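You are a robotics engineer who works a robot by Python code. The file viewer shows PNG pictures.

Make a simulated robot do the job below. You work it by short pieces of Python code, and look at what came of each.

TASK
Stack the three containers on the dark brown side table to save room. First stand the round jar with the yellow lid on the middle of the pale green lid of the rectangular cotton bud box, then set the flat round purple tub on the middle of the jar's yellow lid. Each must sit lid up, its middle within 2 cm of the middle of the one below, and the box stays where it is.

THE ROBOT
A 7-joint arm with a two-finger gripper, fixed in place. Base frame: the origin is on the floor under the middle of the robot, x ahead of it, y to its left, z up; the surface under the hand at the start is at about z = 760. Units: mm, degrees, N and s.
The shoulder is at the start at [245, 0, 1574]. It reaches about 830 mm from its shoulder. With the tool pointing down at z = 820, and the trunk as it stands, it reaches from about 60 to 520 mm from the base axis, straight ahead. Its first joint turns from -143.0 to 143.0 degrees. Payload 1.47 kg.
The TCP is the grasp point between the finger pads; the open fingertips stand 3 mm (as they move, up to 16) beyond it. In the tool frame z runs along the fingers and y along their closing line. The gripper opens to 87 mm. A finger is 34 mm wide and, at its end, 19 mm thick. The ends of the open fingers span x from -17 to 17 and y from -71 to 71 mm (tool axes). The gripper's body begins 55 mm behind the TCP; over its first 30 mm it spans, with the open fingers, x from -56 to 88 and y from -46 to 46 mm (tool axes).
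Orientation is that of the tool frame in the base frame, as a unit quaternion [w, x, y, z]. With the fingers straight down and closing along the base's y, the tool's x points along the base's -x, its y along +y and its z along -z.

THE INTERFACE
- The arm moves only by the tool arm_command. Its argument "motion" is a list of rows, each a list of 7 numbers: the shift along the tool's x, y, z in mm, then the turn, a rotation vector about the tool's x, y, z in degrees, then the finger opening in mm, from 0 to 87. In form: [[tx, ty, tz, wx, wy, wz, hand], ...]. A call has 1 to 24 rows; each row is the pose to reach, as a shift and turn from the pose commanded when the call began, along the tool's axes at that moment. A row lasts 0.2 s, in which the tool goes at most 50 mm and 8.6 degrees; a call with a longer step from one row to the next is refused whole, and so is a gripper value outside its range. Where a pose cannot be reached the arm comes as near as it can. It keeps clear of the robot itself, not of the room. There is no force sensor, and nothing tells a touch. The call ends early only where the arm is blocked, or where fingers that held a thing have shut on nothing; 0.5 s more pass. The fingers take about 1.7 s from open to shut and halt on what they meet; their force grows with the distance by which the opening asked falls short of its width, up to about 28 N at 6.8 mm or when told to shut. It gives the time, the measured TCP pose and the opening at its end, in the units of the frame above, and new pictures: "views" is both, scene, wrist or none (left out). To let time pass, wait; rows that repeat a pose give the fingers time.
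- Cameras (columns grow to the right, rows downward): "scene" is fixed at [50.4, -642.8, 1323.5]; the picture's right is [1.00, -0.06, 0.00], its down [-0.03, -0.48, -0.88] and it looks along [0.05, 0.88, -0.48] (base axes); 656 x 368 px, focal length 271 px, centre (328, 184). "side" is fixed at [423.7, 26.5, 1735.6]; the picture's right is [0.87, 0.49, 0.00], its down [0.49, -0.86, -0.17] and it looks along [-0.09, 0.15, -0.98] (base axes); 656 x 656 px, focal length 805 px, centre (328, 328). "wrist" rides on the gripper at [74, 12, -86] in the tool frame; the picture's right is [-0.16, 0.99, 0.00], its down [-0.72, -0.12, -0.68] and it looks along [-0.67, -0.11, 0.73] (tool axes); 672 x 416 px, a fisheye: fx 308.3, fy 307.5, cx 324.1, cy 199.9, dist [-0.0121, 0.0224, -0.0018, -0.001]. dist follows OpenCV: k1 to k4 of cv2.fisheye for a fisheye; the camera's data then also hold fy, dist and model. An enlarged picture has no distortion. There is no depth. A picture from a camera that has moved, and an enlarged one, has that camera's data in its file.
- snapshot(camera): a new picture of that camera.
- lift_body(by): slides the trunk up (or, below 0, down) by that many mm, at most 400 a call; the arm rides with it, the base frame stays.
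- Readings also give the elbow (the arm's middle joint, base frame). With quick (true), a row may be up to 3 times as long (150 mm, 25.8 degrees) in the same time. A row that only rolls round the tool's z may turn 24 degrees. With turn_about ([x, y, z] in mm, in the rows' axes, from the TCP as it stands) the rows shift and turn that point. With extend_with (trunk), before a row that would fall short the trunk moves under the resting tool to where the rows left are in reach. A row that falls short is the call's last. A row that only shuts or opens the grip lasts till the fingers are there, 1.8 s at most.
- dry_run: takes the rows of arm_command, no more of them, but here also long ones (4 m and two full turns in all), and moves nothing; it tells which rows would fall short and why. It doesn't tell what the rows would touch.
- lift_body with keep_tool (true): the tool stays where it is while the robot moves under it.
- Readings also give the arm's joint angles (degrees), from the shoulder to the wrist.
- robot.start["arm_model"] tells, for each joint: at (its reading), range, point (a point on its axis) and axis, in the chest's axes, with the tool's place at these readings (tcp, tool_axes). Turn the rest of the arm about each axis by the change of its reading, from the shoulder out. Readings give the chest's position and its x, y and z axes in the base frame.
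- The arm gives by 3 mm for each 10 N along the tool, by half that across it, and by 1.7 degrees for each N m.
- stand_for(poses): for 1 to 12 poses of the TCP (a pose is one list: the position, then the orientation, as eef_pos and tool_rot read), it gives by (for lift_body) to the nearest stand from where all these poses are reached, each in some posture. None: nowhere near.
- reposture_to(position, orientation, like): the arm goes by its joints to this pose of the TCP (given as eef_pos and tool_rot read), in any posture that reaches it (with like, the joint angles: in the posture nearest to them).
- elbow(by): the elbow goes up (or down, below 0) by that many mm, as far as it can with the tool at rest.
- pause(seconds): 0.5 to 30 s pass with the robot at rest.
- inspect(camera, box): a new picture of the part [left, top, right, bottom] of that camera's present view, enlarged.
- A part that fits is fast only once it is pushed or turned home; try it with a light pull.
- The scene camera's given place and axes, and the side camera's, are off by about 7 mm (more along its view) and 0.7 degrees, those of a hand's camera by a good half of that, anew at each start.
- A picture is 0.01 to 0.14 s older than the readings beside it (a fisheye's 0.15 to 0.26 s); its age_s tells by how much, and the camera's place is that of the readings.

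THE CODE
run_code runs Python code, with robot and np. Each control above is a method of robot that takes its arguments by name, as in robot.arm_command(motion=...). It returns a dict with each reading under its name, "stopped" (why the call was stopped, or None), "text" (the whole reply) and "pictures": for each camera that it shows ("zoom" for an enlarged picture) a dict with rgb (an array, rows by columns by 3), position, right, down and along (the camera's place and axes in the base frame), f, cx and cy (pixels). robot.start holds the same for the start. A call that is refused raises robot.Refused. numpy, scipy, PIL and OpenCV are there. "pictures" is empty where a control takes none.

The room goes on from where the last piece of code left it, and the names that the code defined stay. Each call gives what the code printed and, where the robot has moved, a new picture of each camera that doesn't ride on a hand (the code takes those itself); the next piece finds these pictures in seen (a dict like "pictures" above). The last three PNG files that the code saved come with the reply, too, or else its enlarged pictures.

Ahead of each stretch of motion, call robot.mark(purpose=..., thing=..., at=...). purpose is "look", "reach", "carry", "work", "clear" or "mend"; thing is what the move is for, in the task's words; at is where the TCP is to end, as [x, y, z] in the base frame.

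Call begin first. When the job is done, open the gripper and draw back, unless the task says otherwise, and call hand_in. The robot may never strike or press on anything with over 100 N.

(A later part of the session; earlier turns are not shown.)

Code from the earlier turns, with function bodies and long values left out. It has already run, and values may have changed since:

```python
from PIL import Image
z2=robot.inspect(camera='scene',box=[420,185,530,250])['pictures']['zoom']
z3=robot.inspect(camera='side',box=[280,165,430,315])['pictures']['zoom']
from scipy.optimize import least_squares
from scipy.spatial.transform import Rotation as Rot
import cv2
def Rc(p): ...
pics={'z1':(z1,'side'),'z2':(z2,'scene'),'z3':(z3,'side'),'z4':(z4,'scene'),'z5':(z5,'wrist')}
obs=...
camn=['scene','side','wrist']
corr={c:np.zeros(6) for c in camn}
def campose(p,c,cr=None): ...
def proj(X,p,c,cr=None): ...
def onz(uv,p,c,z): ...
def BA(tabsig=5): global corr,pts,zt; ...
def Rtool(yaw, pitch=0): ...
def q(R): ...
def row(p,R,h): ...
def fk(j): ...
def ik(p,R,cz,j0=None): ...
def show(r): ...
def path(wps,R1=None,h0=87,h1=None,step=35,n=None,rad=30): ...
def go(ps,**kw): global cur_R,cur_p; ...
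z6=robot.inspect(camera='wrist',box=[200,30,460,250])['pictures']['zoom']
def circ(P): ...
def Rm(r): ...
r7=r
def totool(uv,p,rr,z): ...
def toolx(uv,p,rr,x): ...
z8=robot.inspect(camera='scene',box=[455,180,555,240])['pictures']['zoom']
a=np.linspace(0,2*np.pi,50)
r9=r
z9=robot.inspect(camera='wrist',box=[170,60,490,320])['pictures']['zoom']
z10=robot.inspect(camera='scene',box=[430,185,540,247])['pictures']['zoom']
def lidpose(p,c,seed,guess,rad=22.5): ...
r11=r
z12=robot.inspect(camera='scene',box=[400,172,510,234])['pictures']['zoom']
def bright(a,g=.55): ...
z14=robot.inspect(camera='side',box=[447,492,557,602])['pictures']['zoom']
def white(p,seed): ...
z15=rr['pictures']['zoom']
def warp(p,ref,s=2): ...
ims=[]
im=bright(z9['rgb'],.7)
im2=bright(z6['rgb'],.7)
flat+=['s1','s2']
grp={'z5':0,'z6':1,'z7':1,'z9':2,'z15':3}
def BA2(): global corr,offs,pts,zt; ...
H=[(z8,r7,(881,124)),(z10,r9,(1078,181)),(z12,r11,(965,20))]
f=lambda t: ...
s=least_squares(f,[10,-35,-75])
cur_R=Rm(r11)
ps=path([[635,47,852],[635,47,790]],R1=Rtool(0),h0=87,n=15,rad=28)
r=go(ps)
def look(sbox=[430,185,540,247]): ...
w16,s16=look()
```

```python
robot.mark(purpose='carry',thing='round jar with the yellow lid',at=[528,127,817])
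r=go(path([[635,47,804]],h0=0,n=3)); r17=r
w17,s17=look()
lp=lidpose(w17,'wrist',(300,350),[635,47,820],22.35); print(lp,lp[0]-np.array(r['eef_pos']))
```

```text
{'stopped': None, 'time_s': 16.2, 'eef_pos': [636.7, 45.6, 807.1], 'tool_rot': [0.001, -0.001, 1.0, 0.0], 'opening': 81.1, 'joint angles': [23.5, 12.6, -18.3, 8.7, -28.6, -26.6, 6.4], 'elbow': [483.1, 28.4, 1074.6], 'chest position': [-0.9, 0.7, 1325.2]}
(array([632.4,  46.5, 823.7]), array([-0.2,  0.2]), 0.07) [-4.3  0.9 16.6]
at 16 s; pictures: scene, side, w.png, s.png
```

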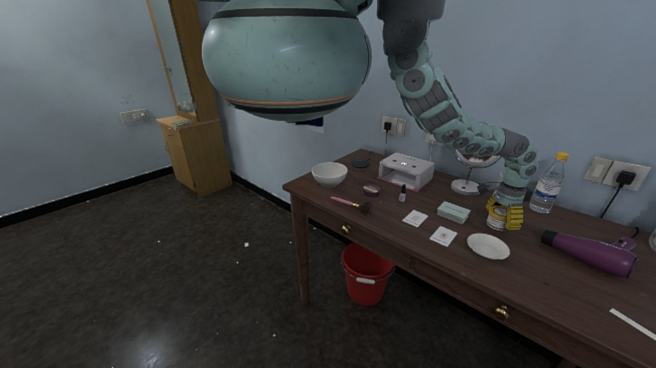

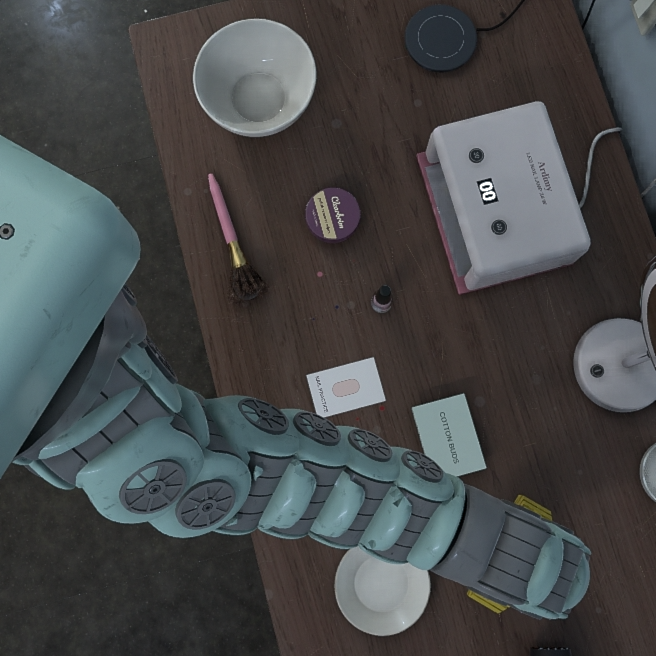

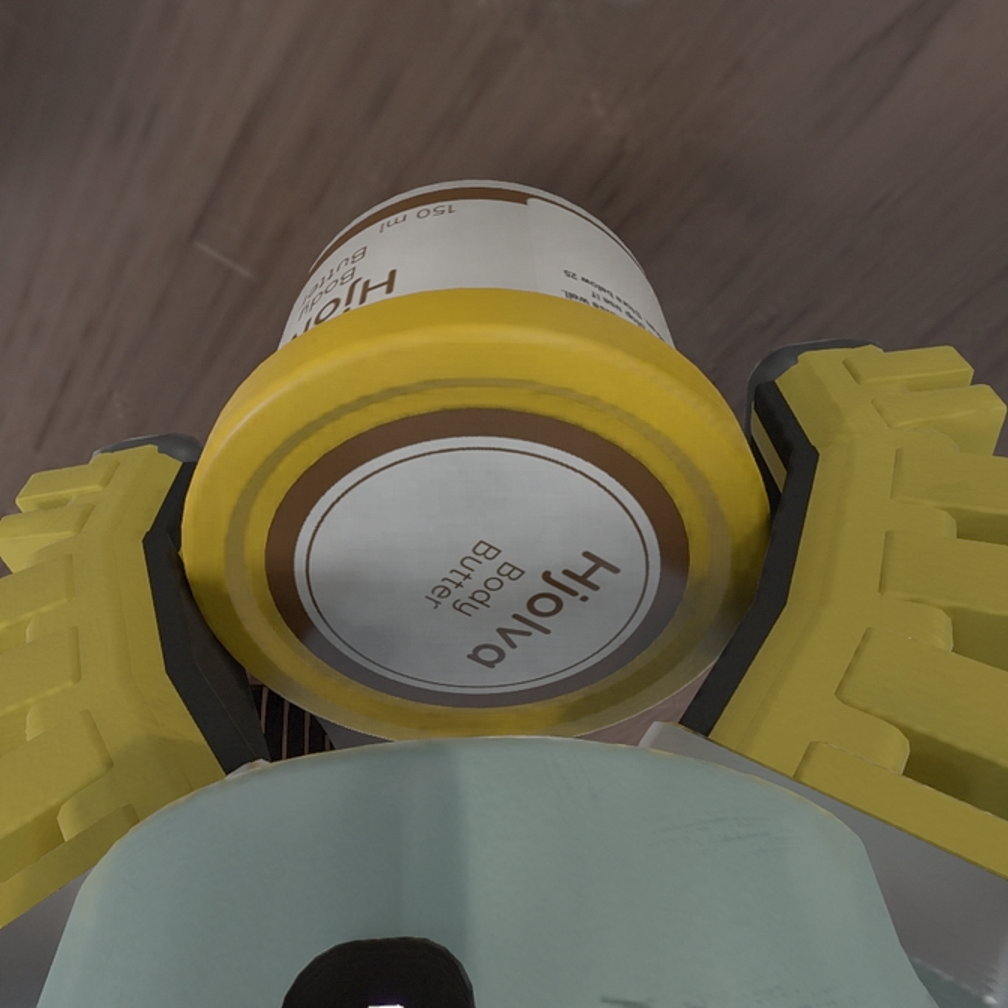

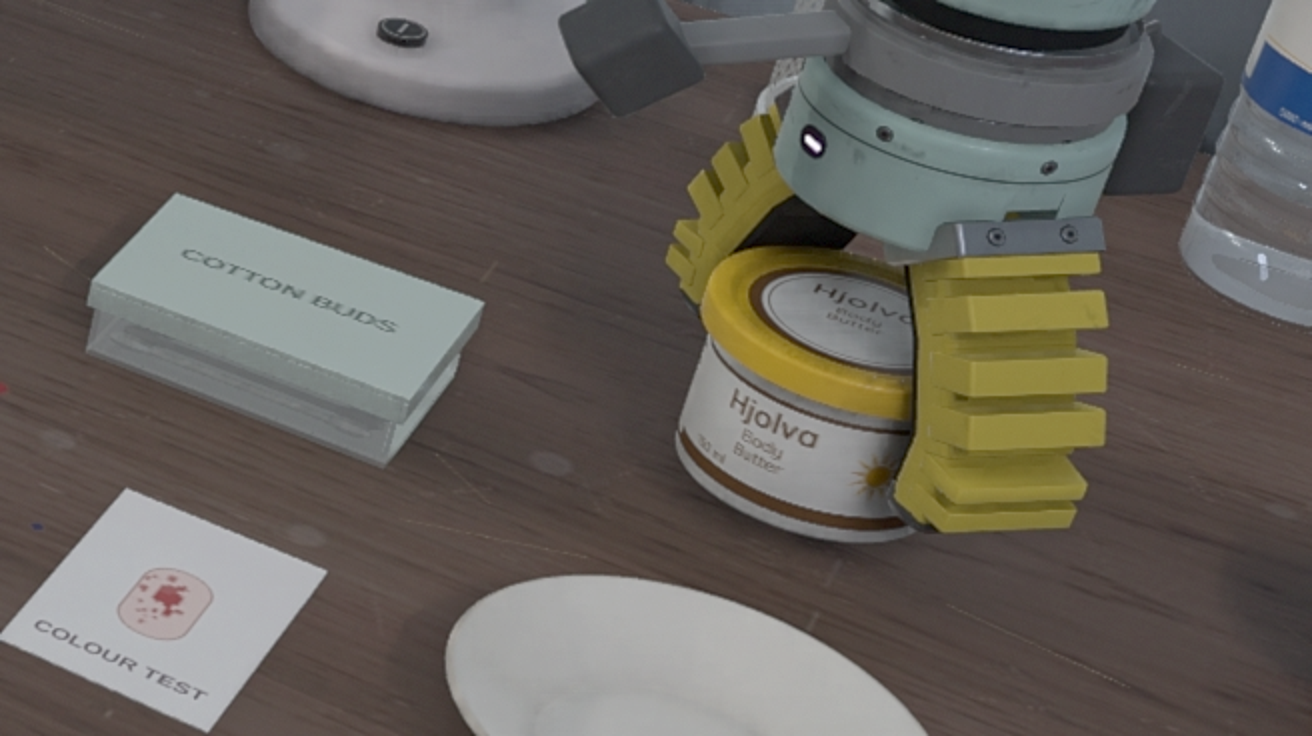

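```python
robot.mark(purpose='carry',thing='round jar with the yellow lid',at=[528.5,127,815])
r=go(path([[632,49,838],[528.5,127,838],[528.5,127,815]],h0=0,n=16,rad=18)); r18=r
w18,s18=look([400,172,510,234])
lp=lidpose(w18,'wrist',(300,350),[528,127,834],22.35); print(lp,lp[0]-np.array(r['eef_pos']))
bx=np.mean([pts[k] for k in 'ABCD'],0)
im=cv2.resize(bright(s18['rgb'],.7),None,fx=2,fy=2,interpolation=cv2.INTER_CUBIC)
for uv in list(proj(np.c_[bx[0]+32*np.cos(a),bx[1]+32*np.sin(a),bx[2]+0*a],s18,'scene')*2)+[proj(pts[k],s18,'scene')*2 for k in 'ABCD']: cv2.circle(im,tuple(int(v) for v in uv),1,(255,0,0),-1)
Image.fromarray(im).save('s.png')
```

```text
{'stopped': None, 'time_s': 19.5, 'eef_pos': [529.6, 126.1, 816.5], 'tool_rot': [0.002, 0.0, 1.0, 0.001], 'opening': 80.7, 'joint angles': [4.6, 2.0, -25.4, 20.9, -50.4, -30.6, 0.5], 'elbow': [367.1, 125.0, 1060.5], 'chest position': [-0.7, 0.7, 1325.4]}
(array([526.3, 125.9, 834.2]), array([-0.2,  0.3]), 0.07) [-3.3 -0.2 17.7]
at 20 s; pictures: scene, side, w.png, s.png
```

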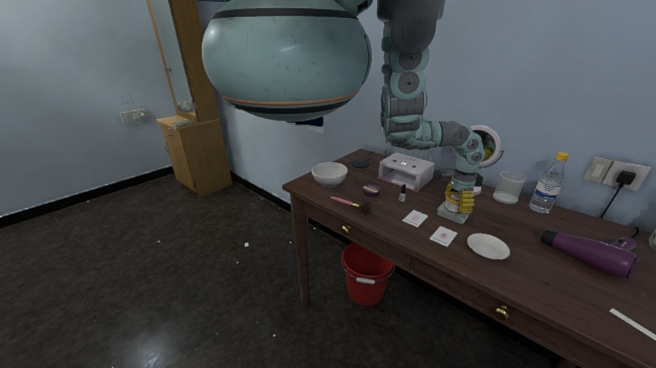

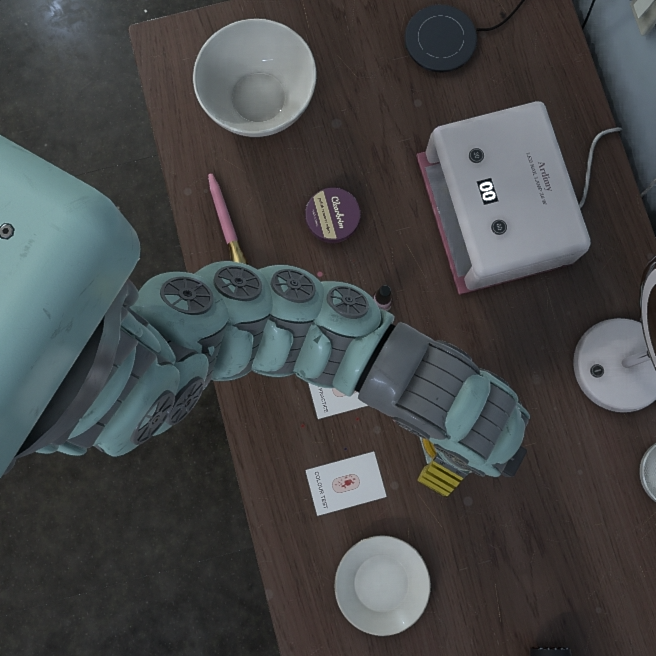

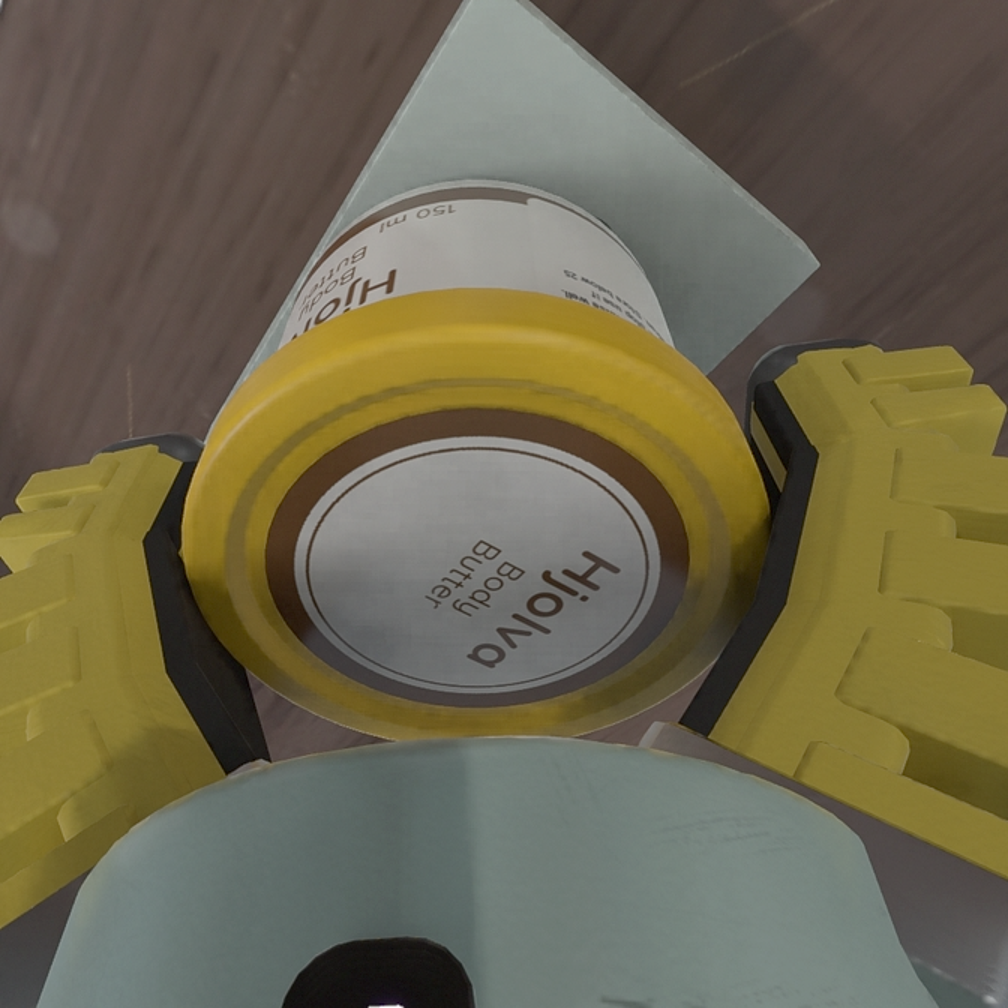

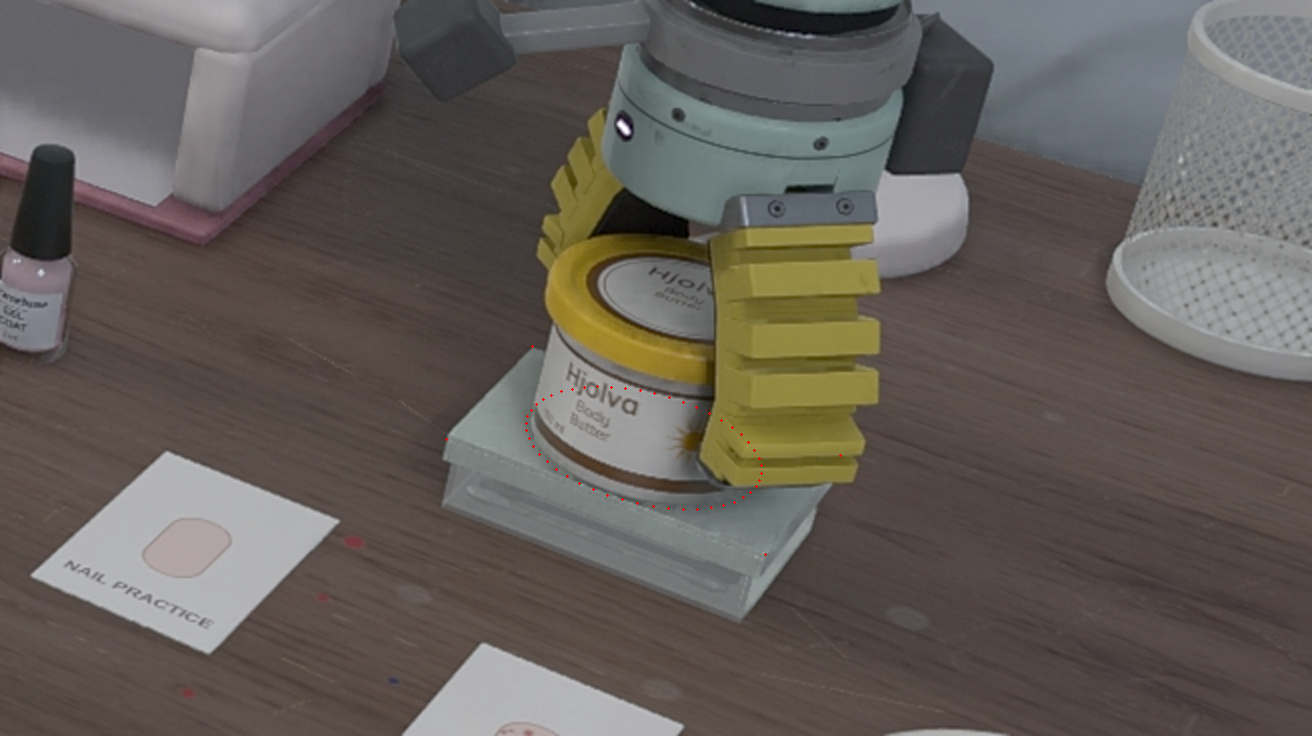

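```python
robot.mark(purpose='clear',thing='round jar with the yellow lid',at=[528.5,127,885])
p=np.array([528.5,127,813.8])
r=go([(p,cur_R,0),(p,cur_R,87)]); r19=r
w19,s19=look([400,172,510,234])
lp=lidpose(w19,'wrist',(300,350),[528,127,834],22.35); print(lp,lp[0]-np.array(r['eef_pos']))
for yaw in (0,20,40):
    way=[([528,127,885],0),([271,296,880],yaw),([271,296,768],yaw),([271,296,885],yaw),([527,126,885],yaw),([527,126,845],yaw),([527,126,930],yaw)]
    print(yaw,robot.dry_run(motion=[row(p,Rtool(y),87) for p,y in way])['text'])
zt1=robot.inspect(camera='scene',box=[316,159,426,221])['pictures']['zoom']
im=cv2.resize(bright(zt1['rgb'],.5),None,fx=5,fy=5,interpolation=cv2.INTER_CUBIC); tb=pts['tub']
for rad,z in ((33.6,tb[2]-.5),(33.6,tb[2]-12),(31,zt)):
    for uv in proj(np.c_[tb[0]+rad*np.cos(a),tb[1]+rad*np.sin(a),z+0*a],zt1,'scene')*5: cv2.circle(im,tuple(int(v) for v in uv),1,(0,255,0),-1)
Image.fromarray(im[600:1250,1200:2100]).save('t.png')
```

```text
{'stopped': None, 'time_s': 20.2, 'eef_pos': [529.1, 129.4, 813.8], 'tool_rot': [0.002, -0.001, 1.0, 0.001], 'opening': 87.1, 'joint angles': [4.8, 2.0, -25.3, 20.6, -50.2, -30.4, 1.0], 'elbow': [371.5, 125.2, 1057.4], 'chest position': [-0.8, 0.7, 1325.3]}
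(array([526.4, 126.6, 833.6]), array([-0.3,  0.1]), 0.07) [-2.7 -2.8 19.8]
0 every row is in reach
20 every row is in reach
40 every row is in reach
at 20 s; pictures: scene, side, w.png, s.png, t.png
```

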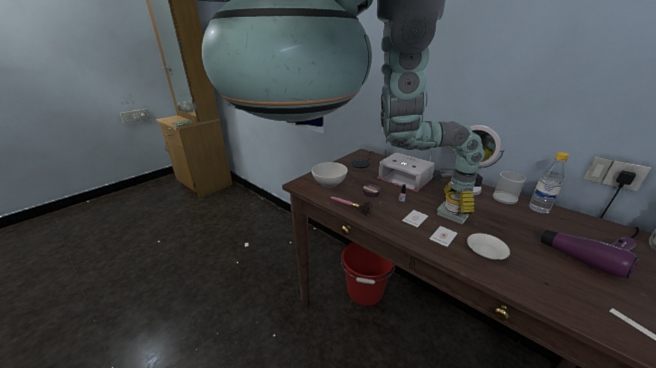

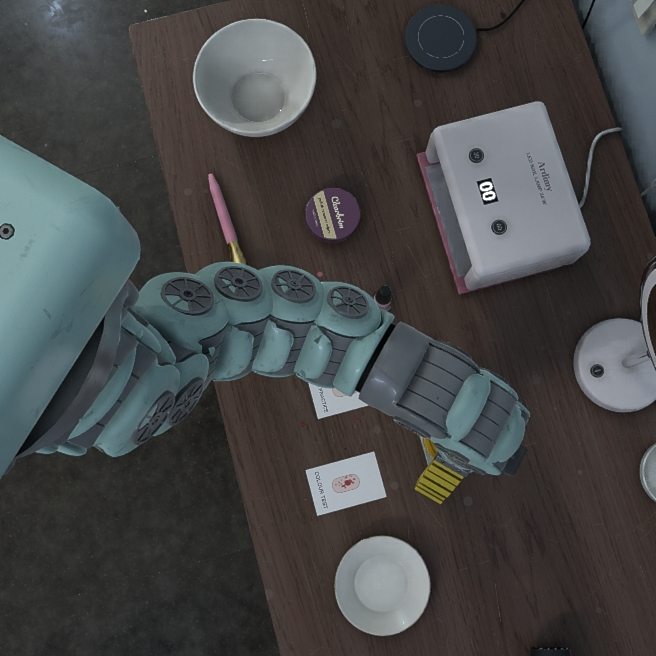

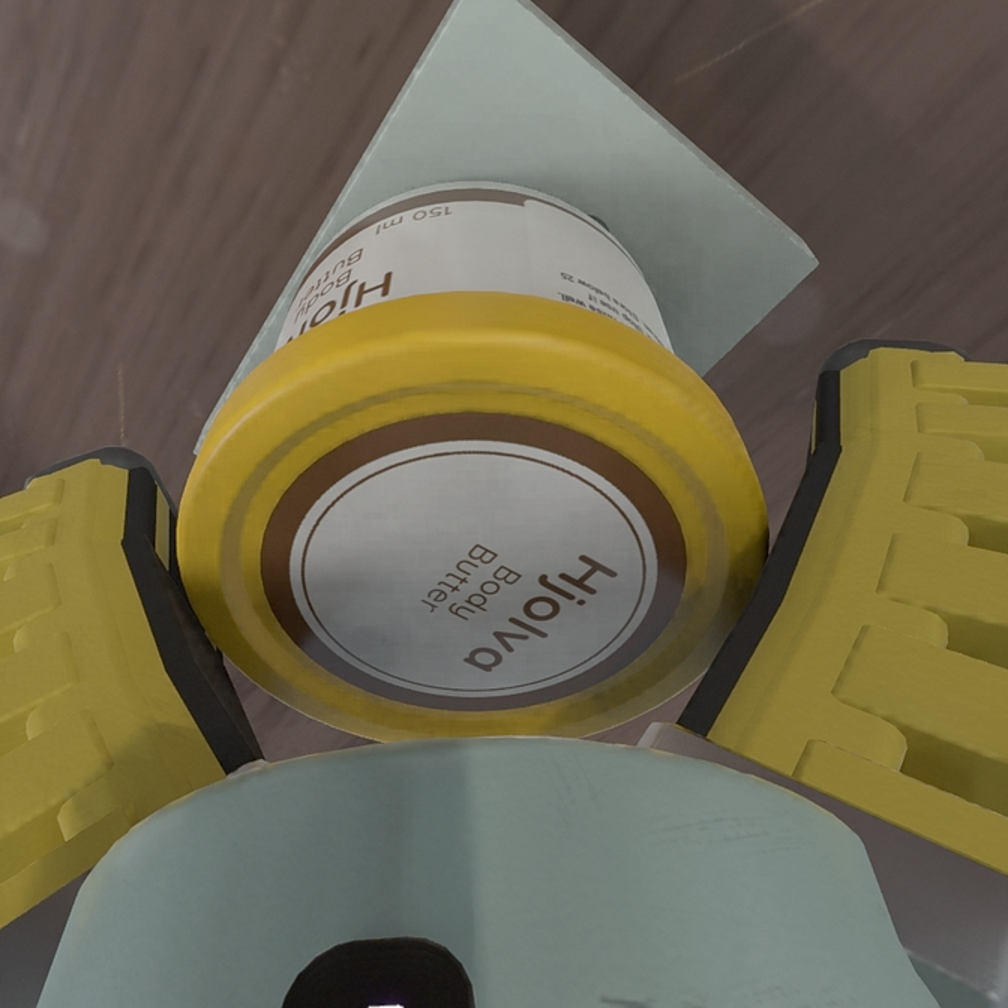

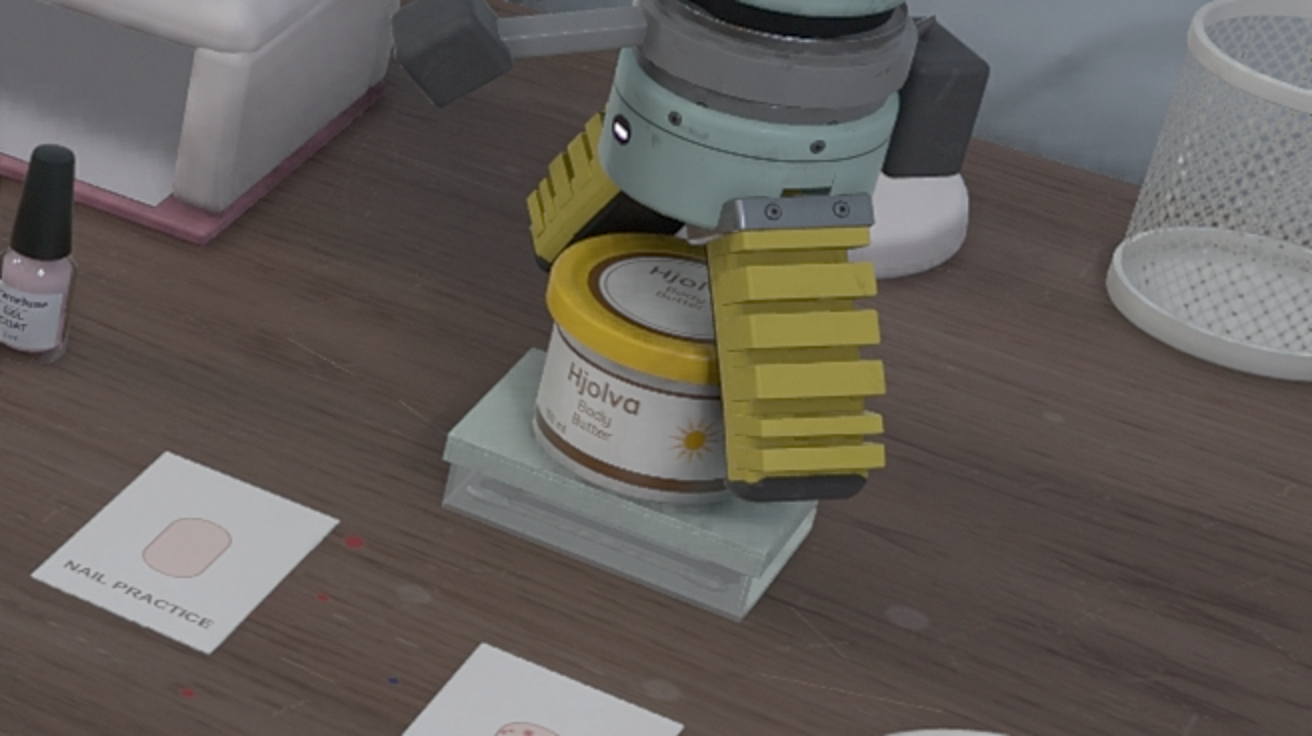

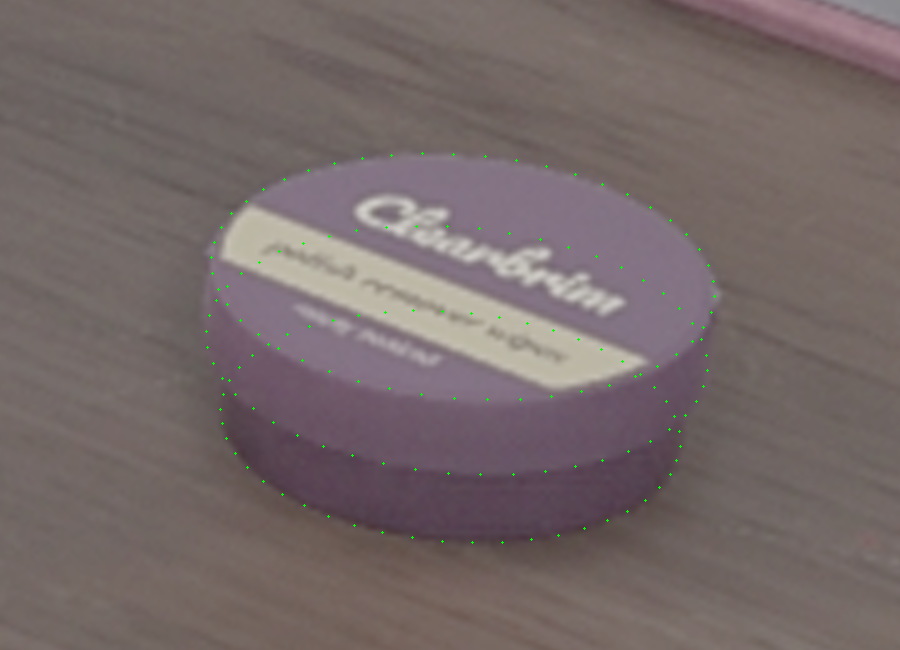

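```python
print('tip at grip',toolx([(540,224),(575,228),(115,283)],z9,r9,12).round(1))
robot.mark(purpose='reach',thing='flat round purple tub',at=[271,296.5,767])
ps=path([[528.5,127,878],[271,296.5,872],[271,296.5,770]],R1=Rtool(20),h0=87,n=20,rad=32)
r=go(ps); r20=r
w20,s20=look([316,159,426,221])
def tubfit(p,guess):
    im=cv2.GaussianBlur(p['rgb'],(0,0),1).astype(float)
    m=((im[...,2]>1.17*im[...,1])&(im[...,0]>1.1*im[...,1])).astype(np.uint8)
    Image.fromarray(m*255).save('m.png')
im=bright(w20['rgb'],.6)
for rad,z in ((33.6,tb[2]),(33.6,tb[2]-12),(31,zt)):
    for uv in proj(np.c_[tb[0]+rad*np.cos(a),tb[1]+rad*np.sin(a),z+0*a],w20,'wrist'): cv2.circle(im,tuple(int(v) for v in uv),1,(0,255,0),-1)
Image.fromarray(im).resize((1344,1344),Image.BICUBIC).save('w.png')
```

```text
tip at grip [[ 12.   45.9  11.9]
 [ 12.   51.7   8.6]
 [ 12.  -46.7  12.5]]
{'stopped': None, 'time_s': 24.6, 'eef_pos': [272.2, 296.8, 771.0], 'tool_rot': [0.0, -0.172, 0.985, 0.0], 'opening': 87.1, 'joint angles': [-46.1, 0.9, -25.0, 17.1, -51.4, -26.3, 42.9], 'elbow': [203.5, 162.5, 1040.8], 'chest position': [0.3, -0.2, 1324.1]}
at 25 s; pictures: scene, side, s.png, w.png
```

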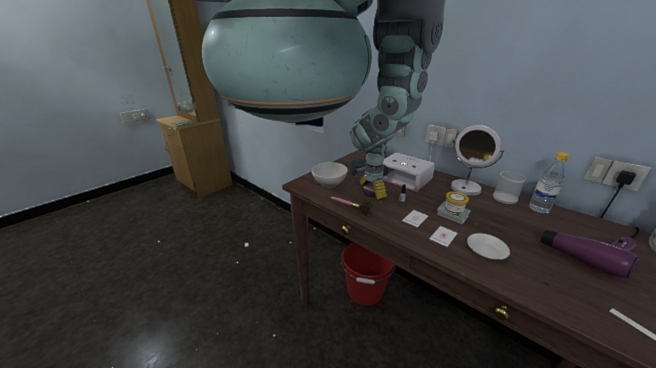

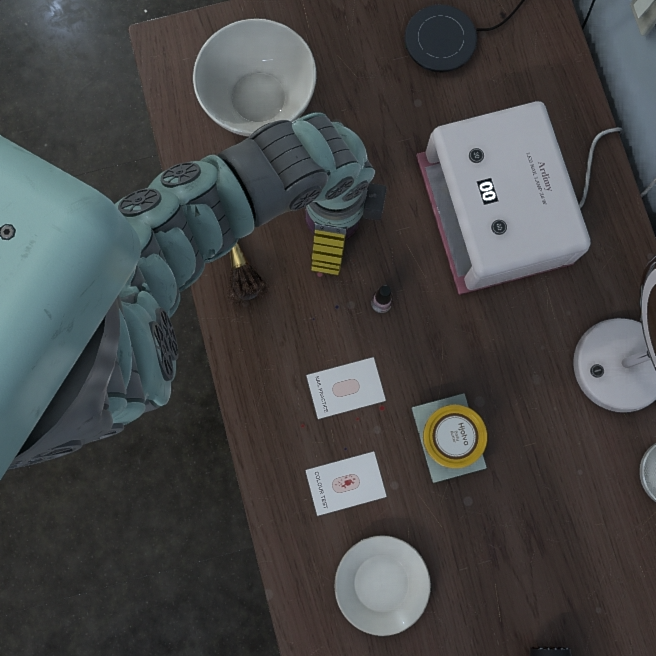

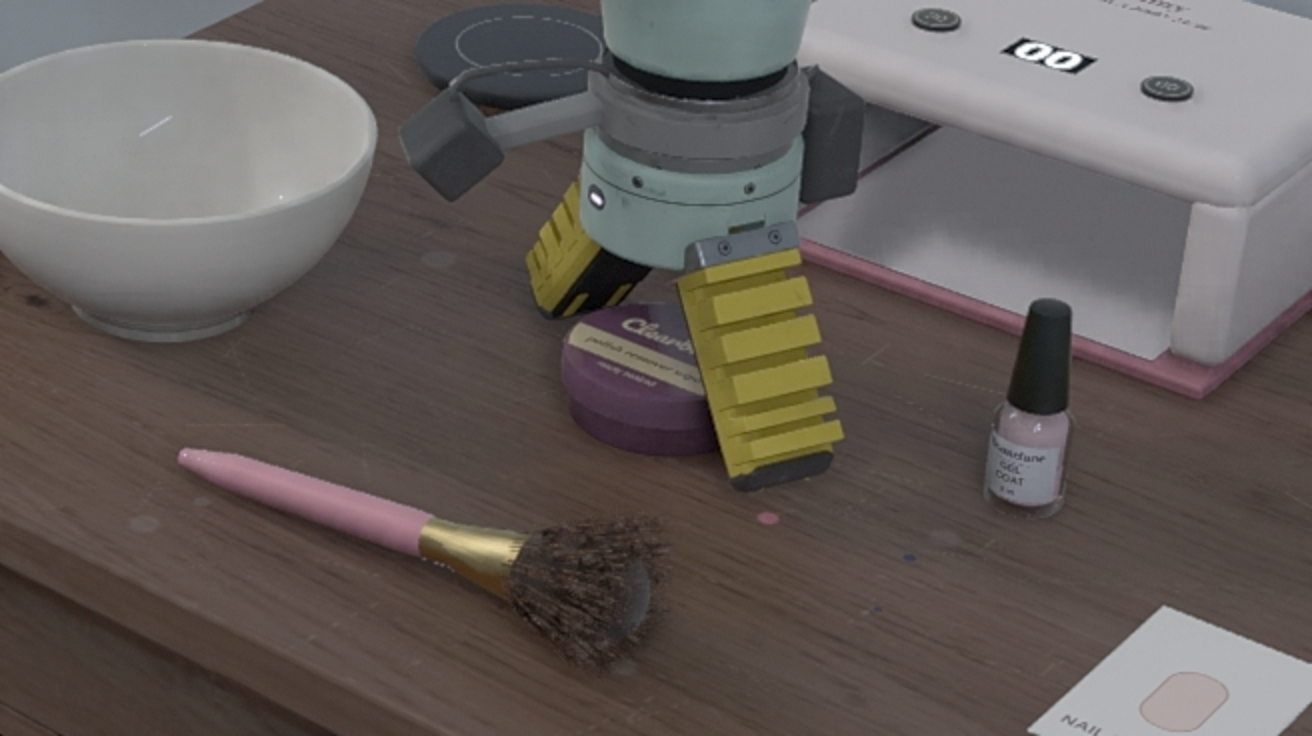

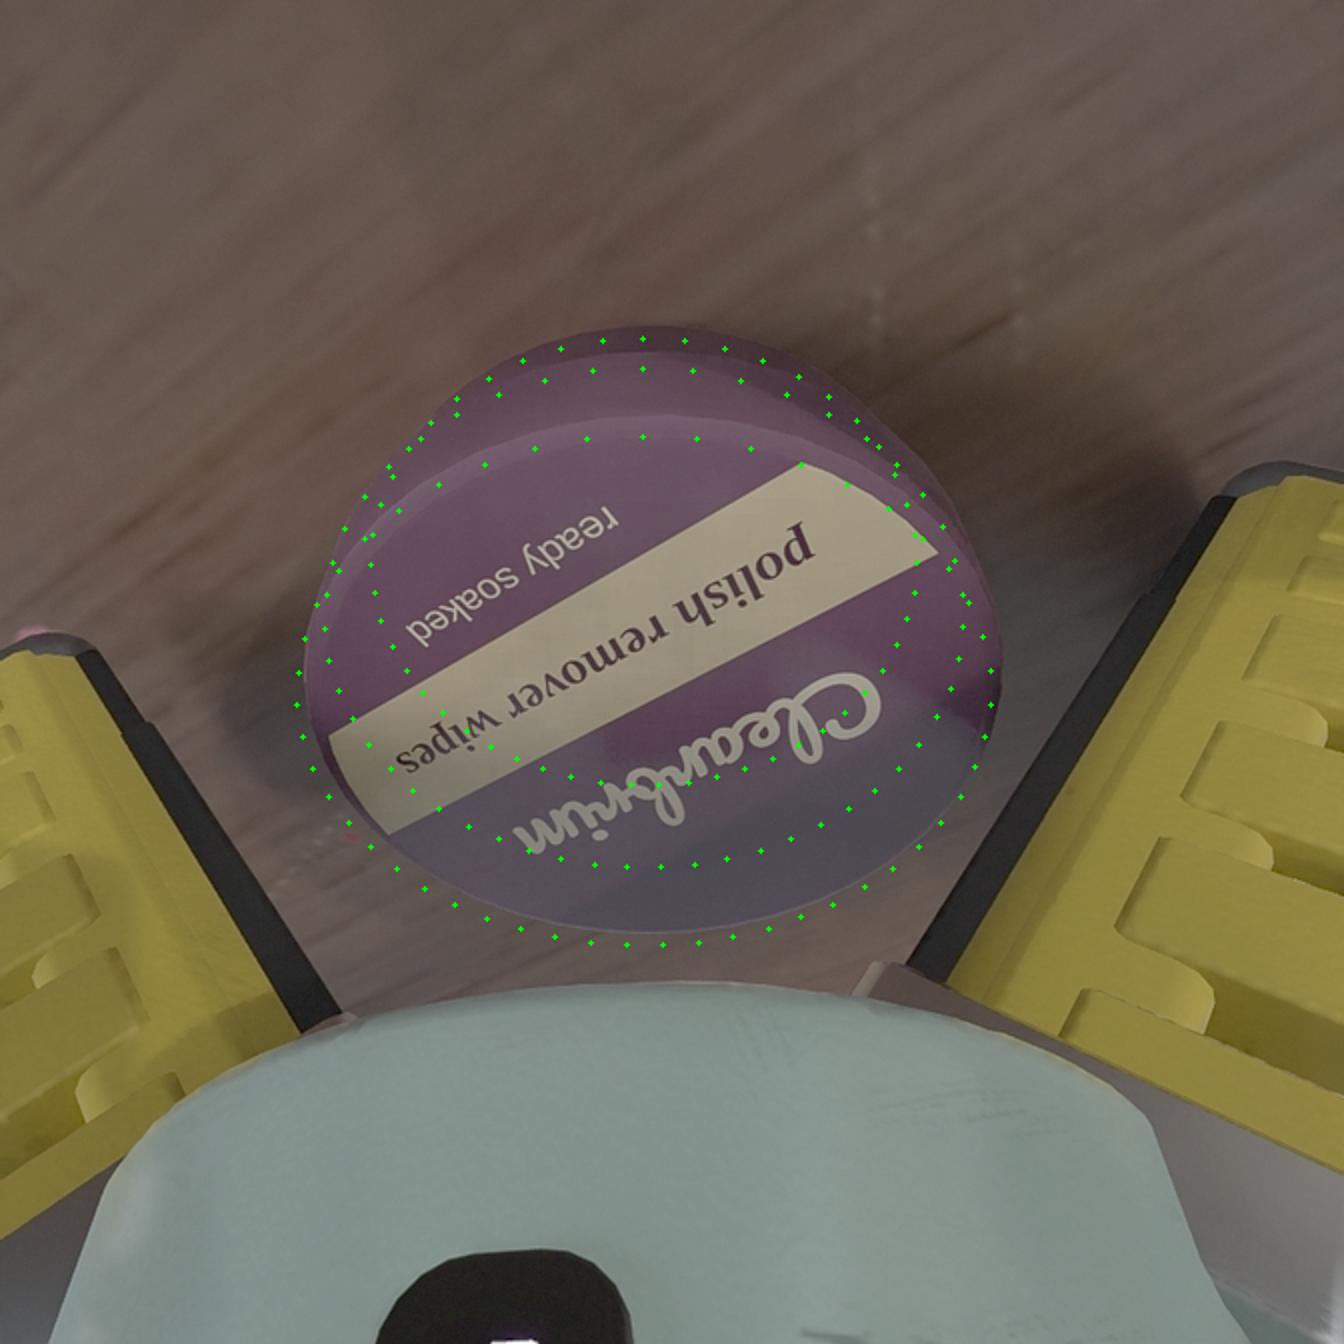

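```python
band=onz([(146,139),(189,112),(247,320),(194,316)],z3,'side',tb[2])-tb
def tubpose(uv,p,g):
    s=least_squares(lambda x:np.r_[(proj(Rot.from_rotvec([x[4],x[5],x[3]],degrees=True).apply(band)+x[:3],p,'wrist')-np.array(uv)).ravel(),x[4:]*.5],[*g,0,0,0]); return s.x.round(1),s.fun.round(1)
print(tubpose(np.array([(802,461),(938,553),(388,835),(329,737)])/2,w20,tb))
for z in (6,8,10,12): print(z,[ (proj(np.array(r9['eef_pos'])+Rm(r9).apply([0,y,z]),z10,'scene')*2).round(0) for y in (-44,-48,-52)])
for z in (0,3): print('open',z,[ (proj(np.array(r20['eef_pos'])+Rm(r20).apply([0,y,z]),s20,'scene')*2).round(0) for y in (-57,-61)])
zj=robot.inspect(camera='side',box=[395,380,510,495])['pictures']['zoom']; Image.fromarray(zj['rgb']).save('a.png')
print('jar on box',circ(onz(white(zj,(300,280)),zj,'side',833.6)),bx)
```

```text
(array([2.693e+02, 2.967e+02, 7.819e+02, 1.400e+00, 1.600e+00, 1.000e-01]), array([ 1. , -0.6, -1.1,  0.6,  1.6, -0.1, -1.5,  0.2,  0.8,  0.1]))
6 [array([966., 500.]), array([976., 510.]), array([986., 519.])]
8 [array([963., 506.]), array([973., 516.]), array([984., 525.])]
10 [array([961., 512.]), array([971., 522.]), array([981., 532.])]
12 [array([959., 519.]), array([969., 528.]), array([979., 538.])]
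open 0 [array([758., 454.]), array([764., 460.])]
open 3 [array([757., 462.]), array([763., 468.])]
jar on box (array([526.77369108, 126.26643367,  22.33467199]), np.float64(0.054191742494370865)) [526.83175249 126.41868112 782.58560359]
at 25 s; pictures: a.png
```

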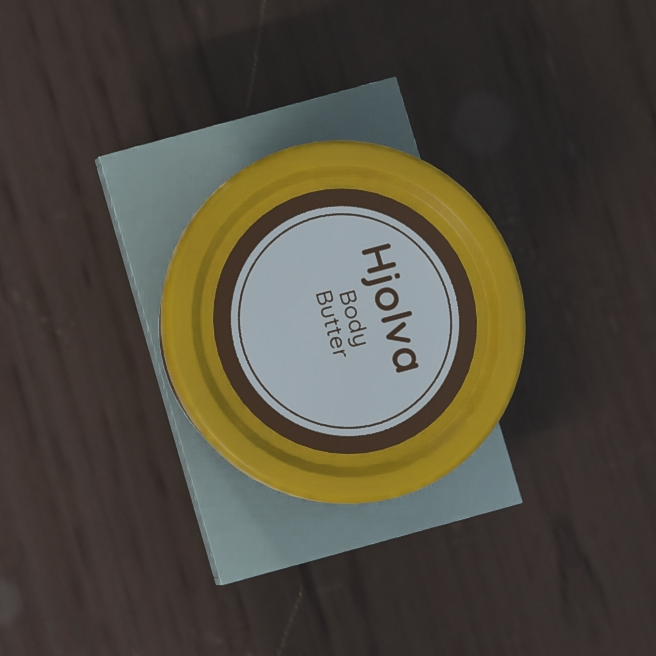

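```python
p=np.array([270,296.3,768.])
r=go([(p,cur_R,87),(p,cur_R,0)]); r21=r
w21,s21=look([316,159,426,221])
```

```text
{'stopped': None, 'time_s': 26.3, 'eef_pos': [271.7, 297.5, 773.6], 'tool_rot': [0.001, -0.171, 0.985, 0.0], 'opening': 68.0, 'joint angles': [-46.4, 0.8, -25.2, 17.3, -51.7, -26.5, 42.9], 'elbow': [204.3, 159.9, 1042.5], 'chest position': [0.6, 0.0, 1324.1]}
at 26 s; pictures: scene, side, w.png, s.png
```

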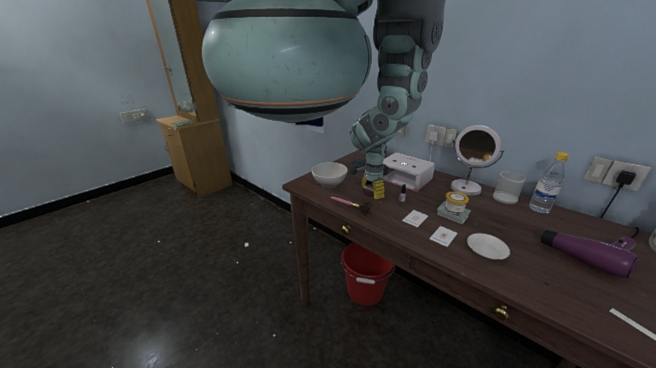

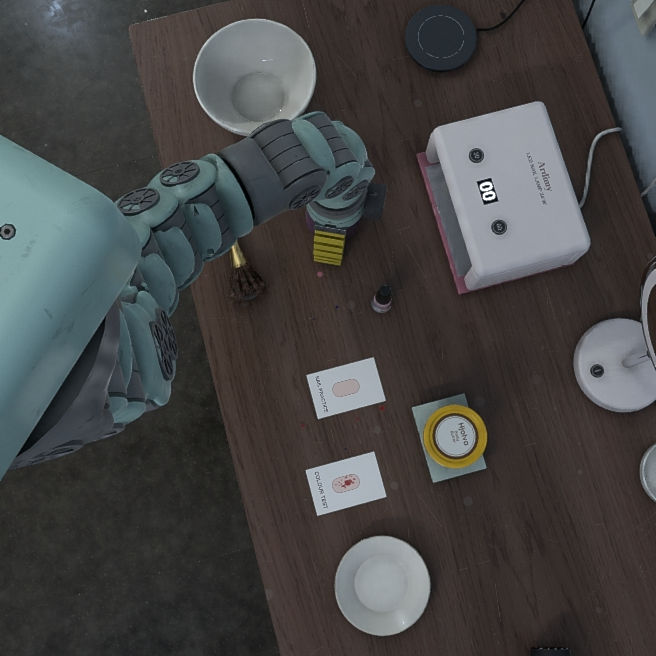

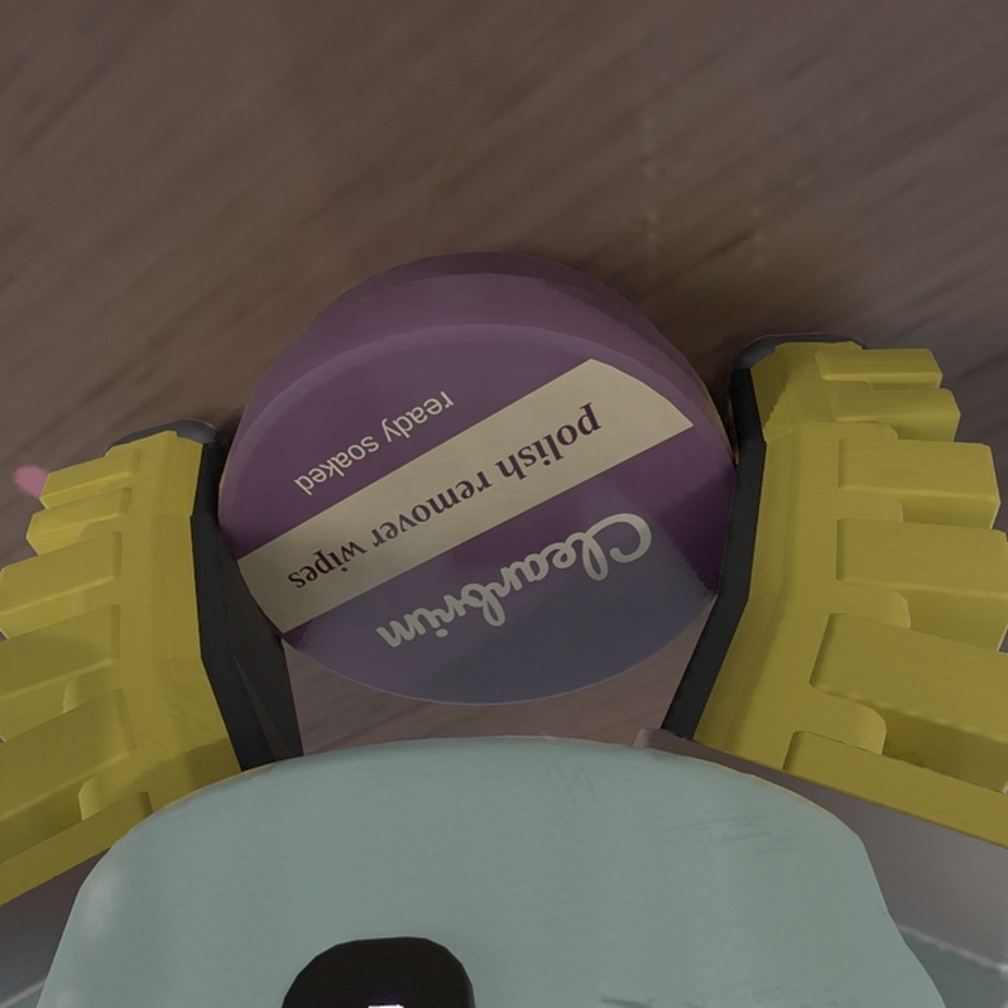

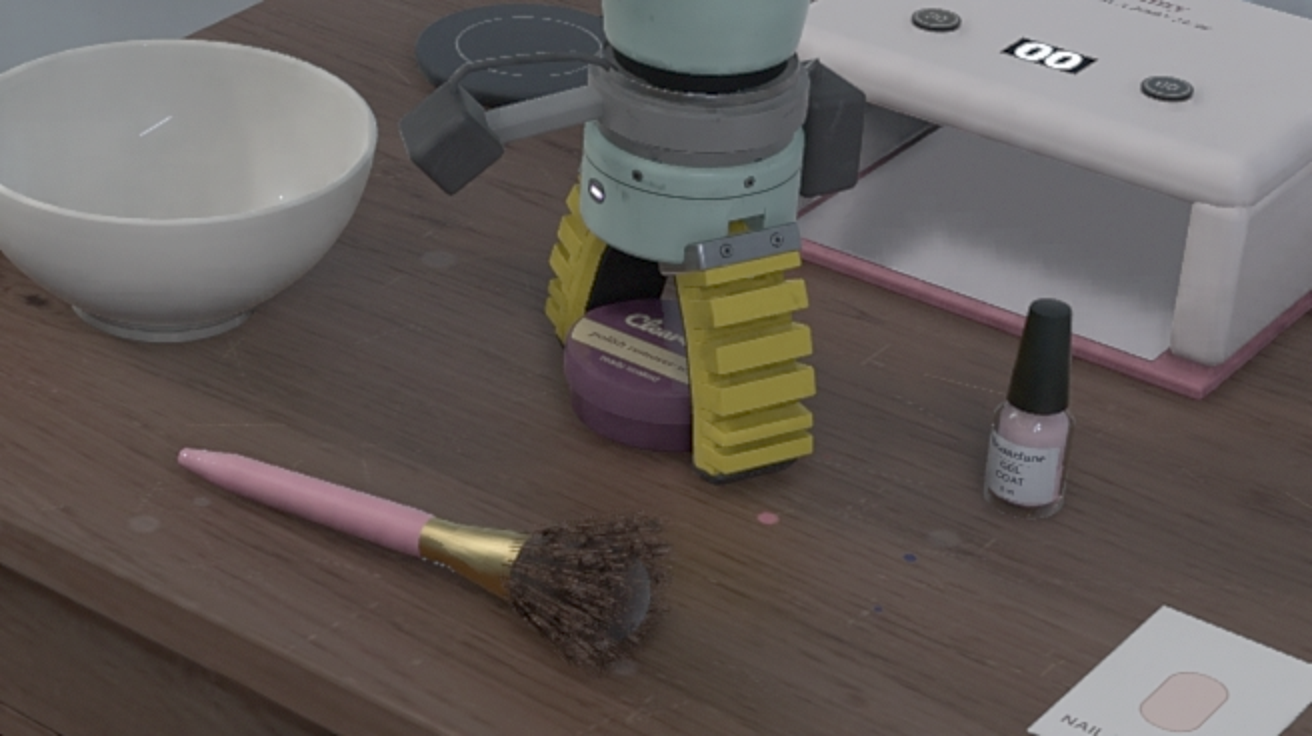

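```python
robot.mark(purpose='carry',thing='flat round purple tub',at=[527,126,847])
r=go(path([[270,296.3,783]],h0=0,n=5)); r22=r
w22,s22=look([316,159,426,221])
def track(p0,p1,uv):
    g0,g1=[cv2.cvtColor(bright(p['rgb'],.7),cv2.COLOR_RGB2GRAY) for p in (p0,p1)]
    g1=np.clip(g1*(g0[280:420,220:420].mean()/g1[280:420,220:420].mean()),0,255).astype(np.uint8)
    return cv2.calcOpticalFlowPyrLK(g0,g1,np.float32(uv),None,winSize=(31,31))[0]-uv
tp=np.array([(590,415),(310,572),(620,540),(400,630),(440,400),(310,485)])/1.5
print(track(w21,w22,tp).round(1))
```

```text
{'stopped': None, 'time_s': 28.4, 'eef_pos': [271.6, 295.9, 782.4], 'tool_rot': [0.001, -0.171, 0.985, -0.001], 'opening': 68.9, 'joint angles': [-48.4, 0.5, -26.1, 18.5, -53.0, -27.3, 41.4], 'elbow': [195.7, 160.5, 1049.7], 'chest position': [0.2, -0.2, 1324.0]}
[[-0.7  1.1]
 [-0.9  1.2]
 [-0.6  0.9]
 [-0.6  1. ]
 [-1.   1.4]
 [-1.   1.3]]
at 29 s; pictures: scene, side, w.png, s.png
```

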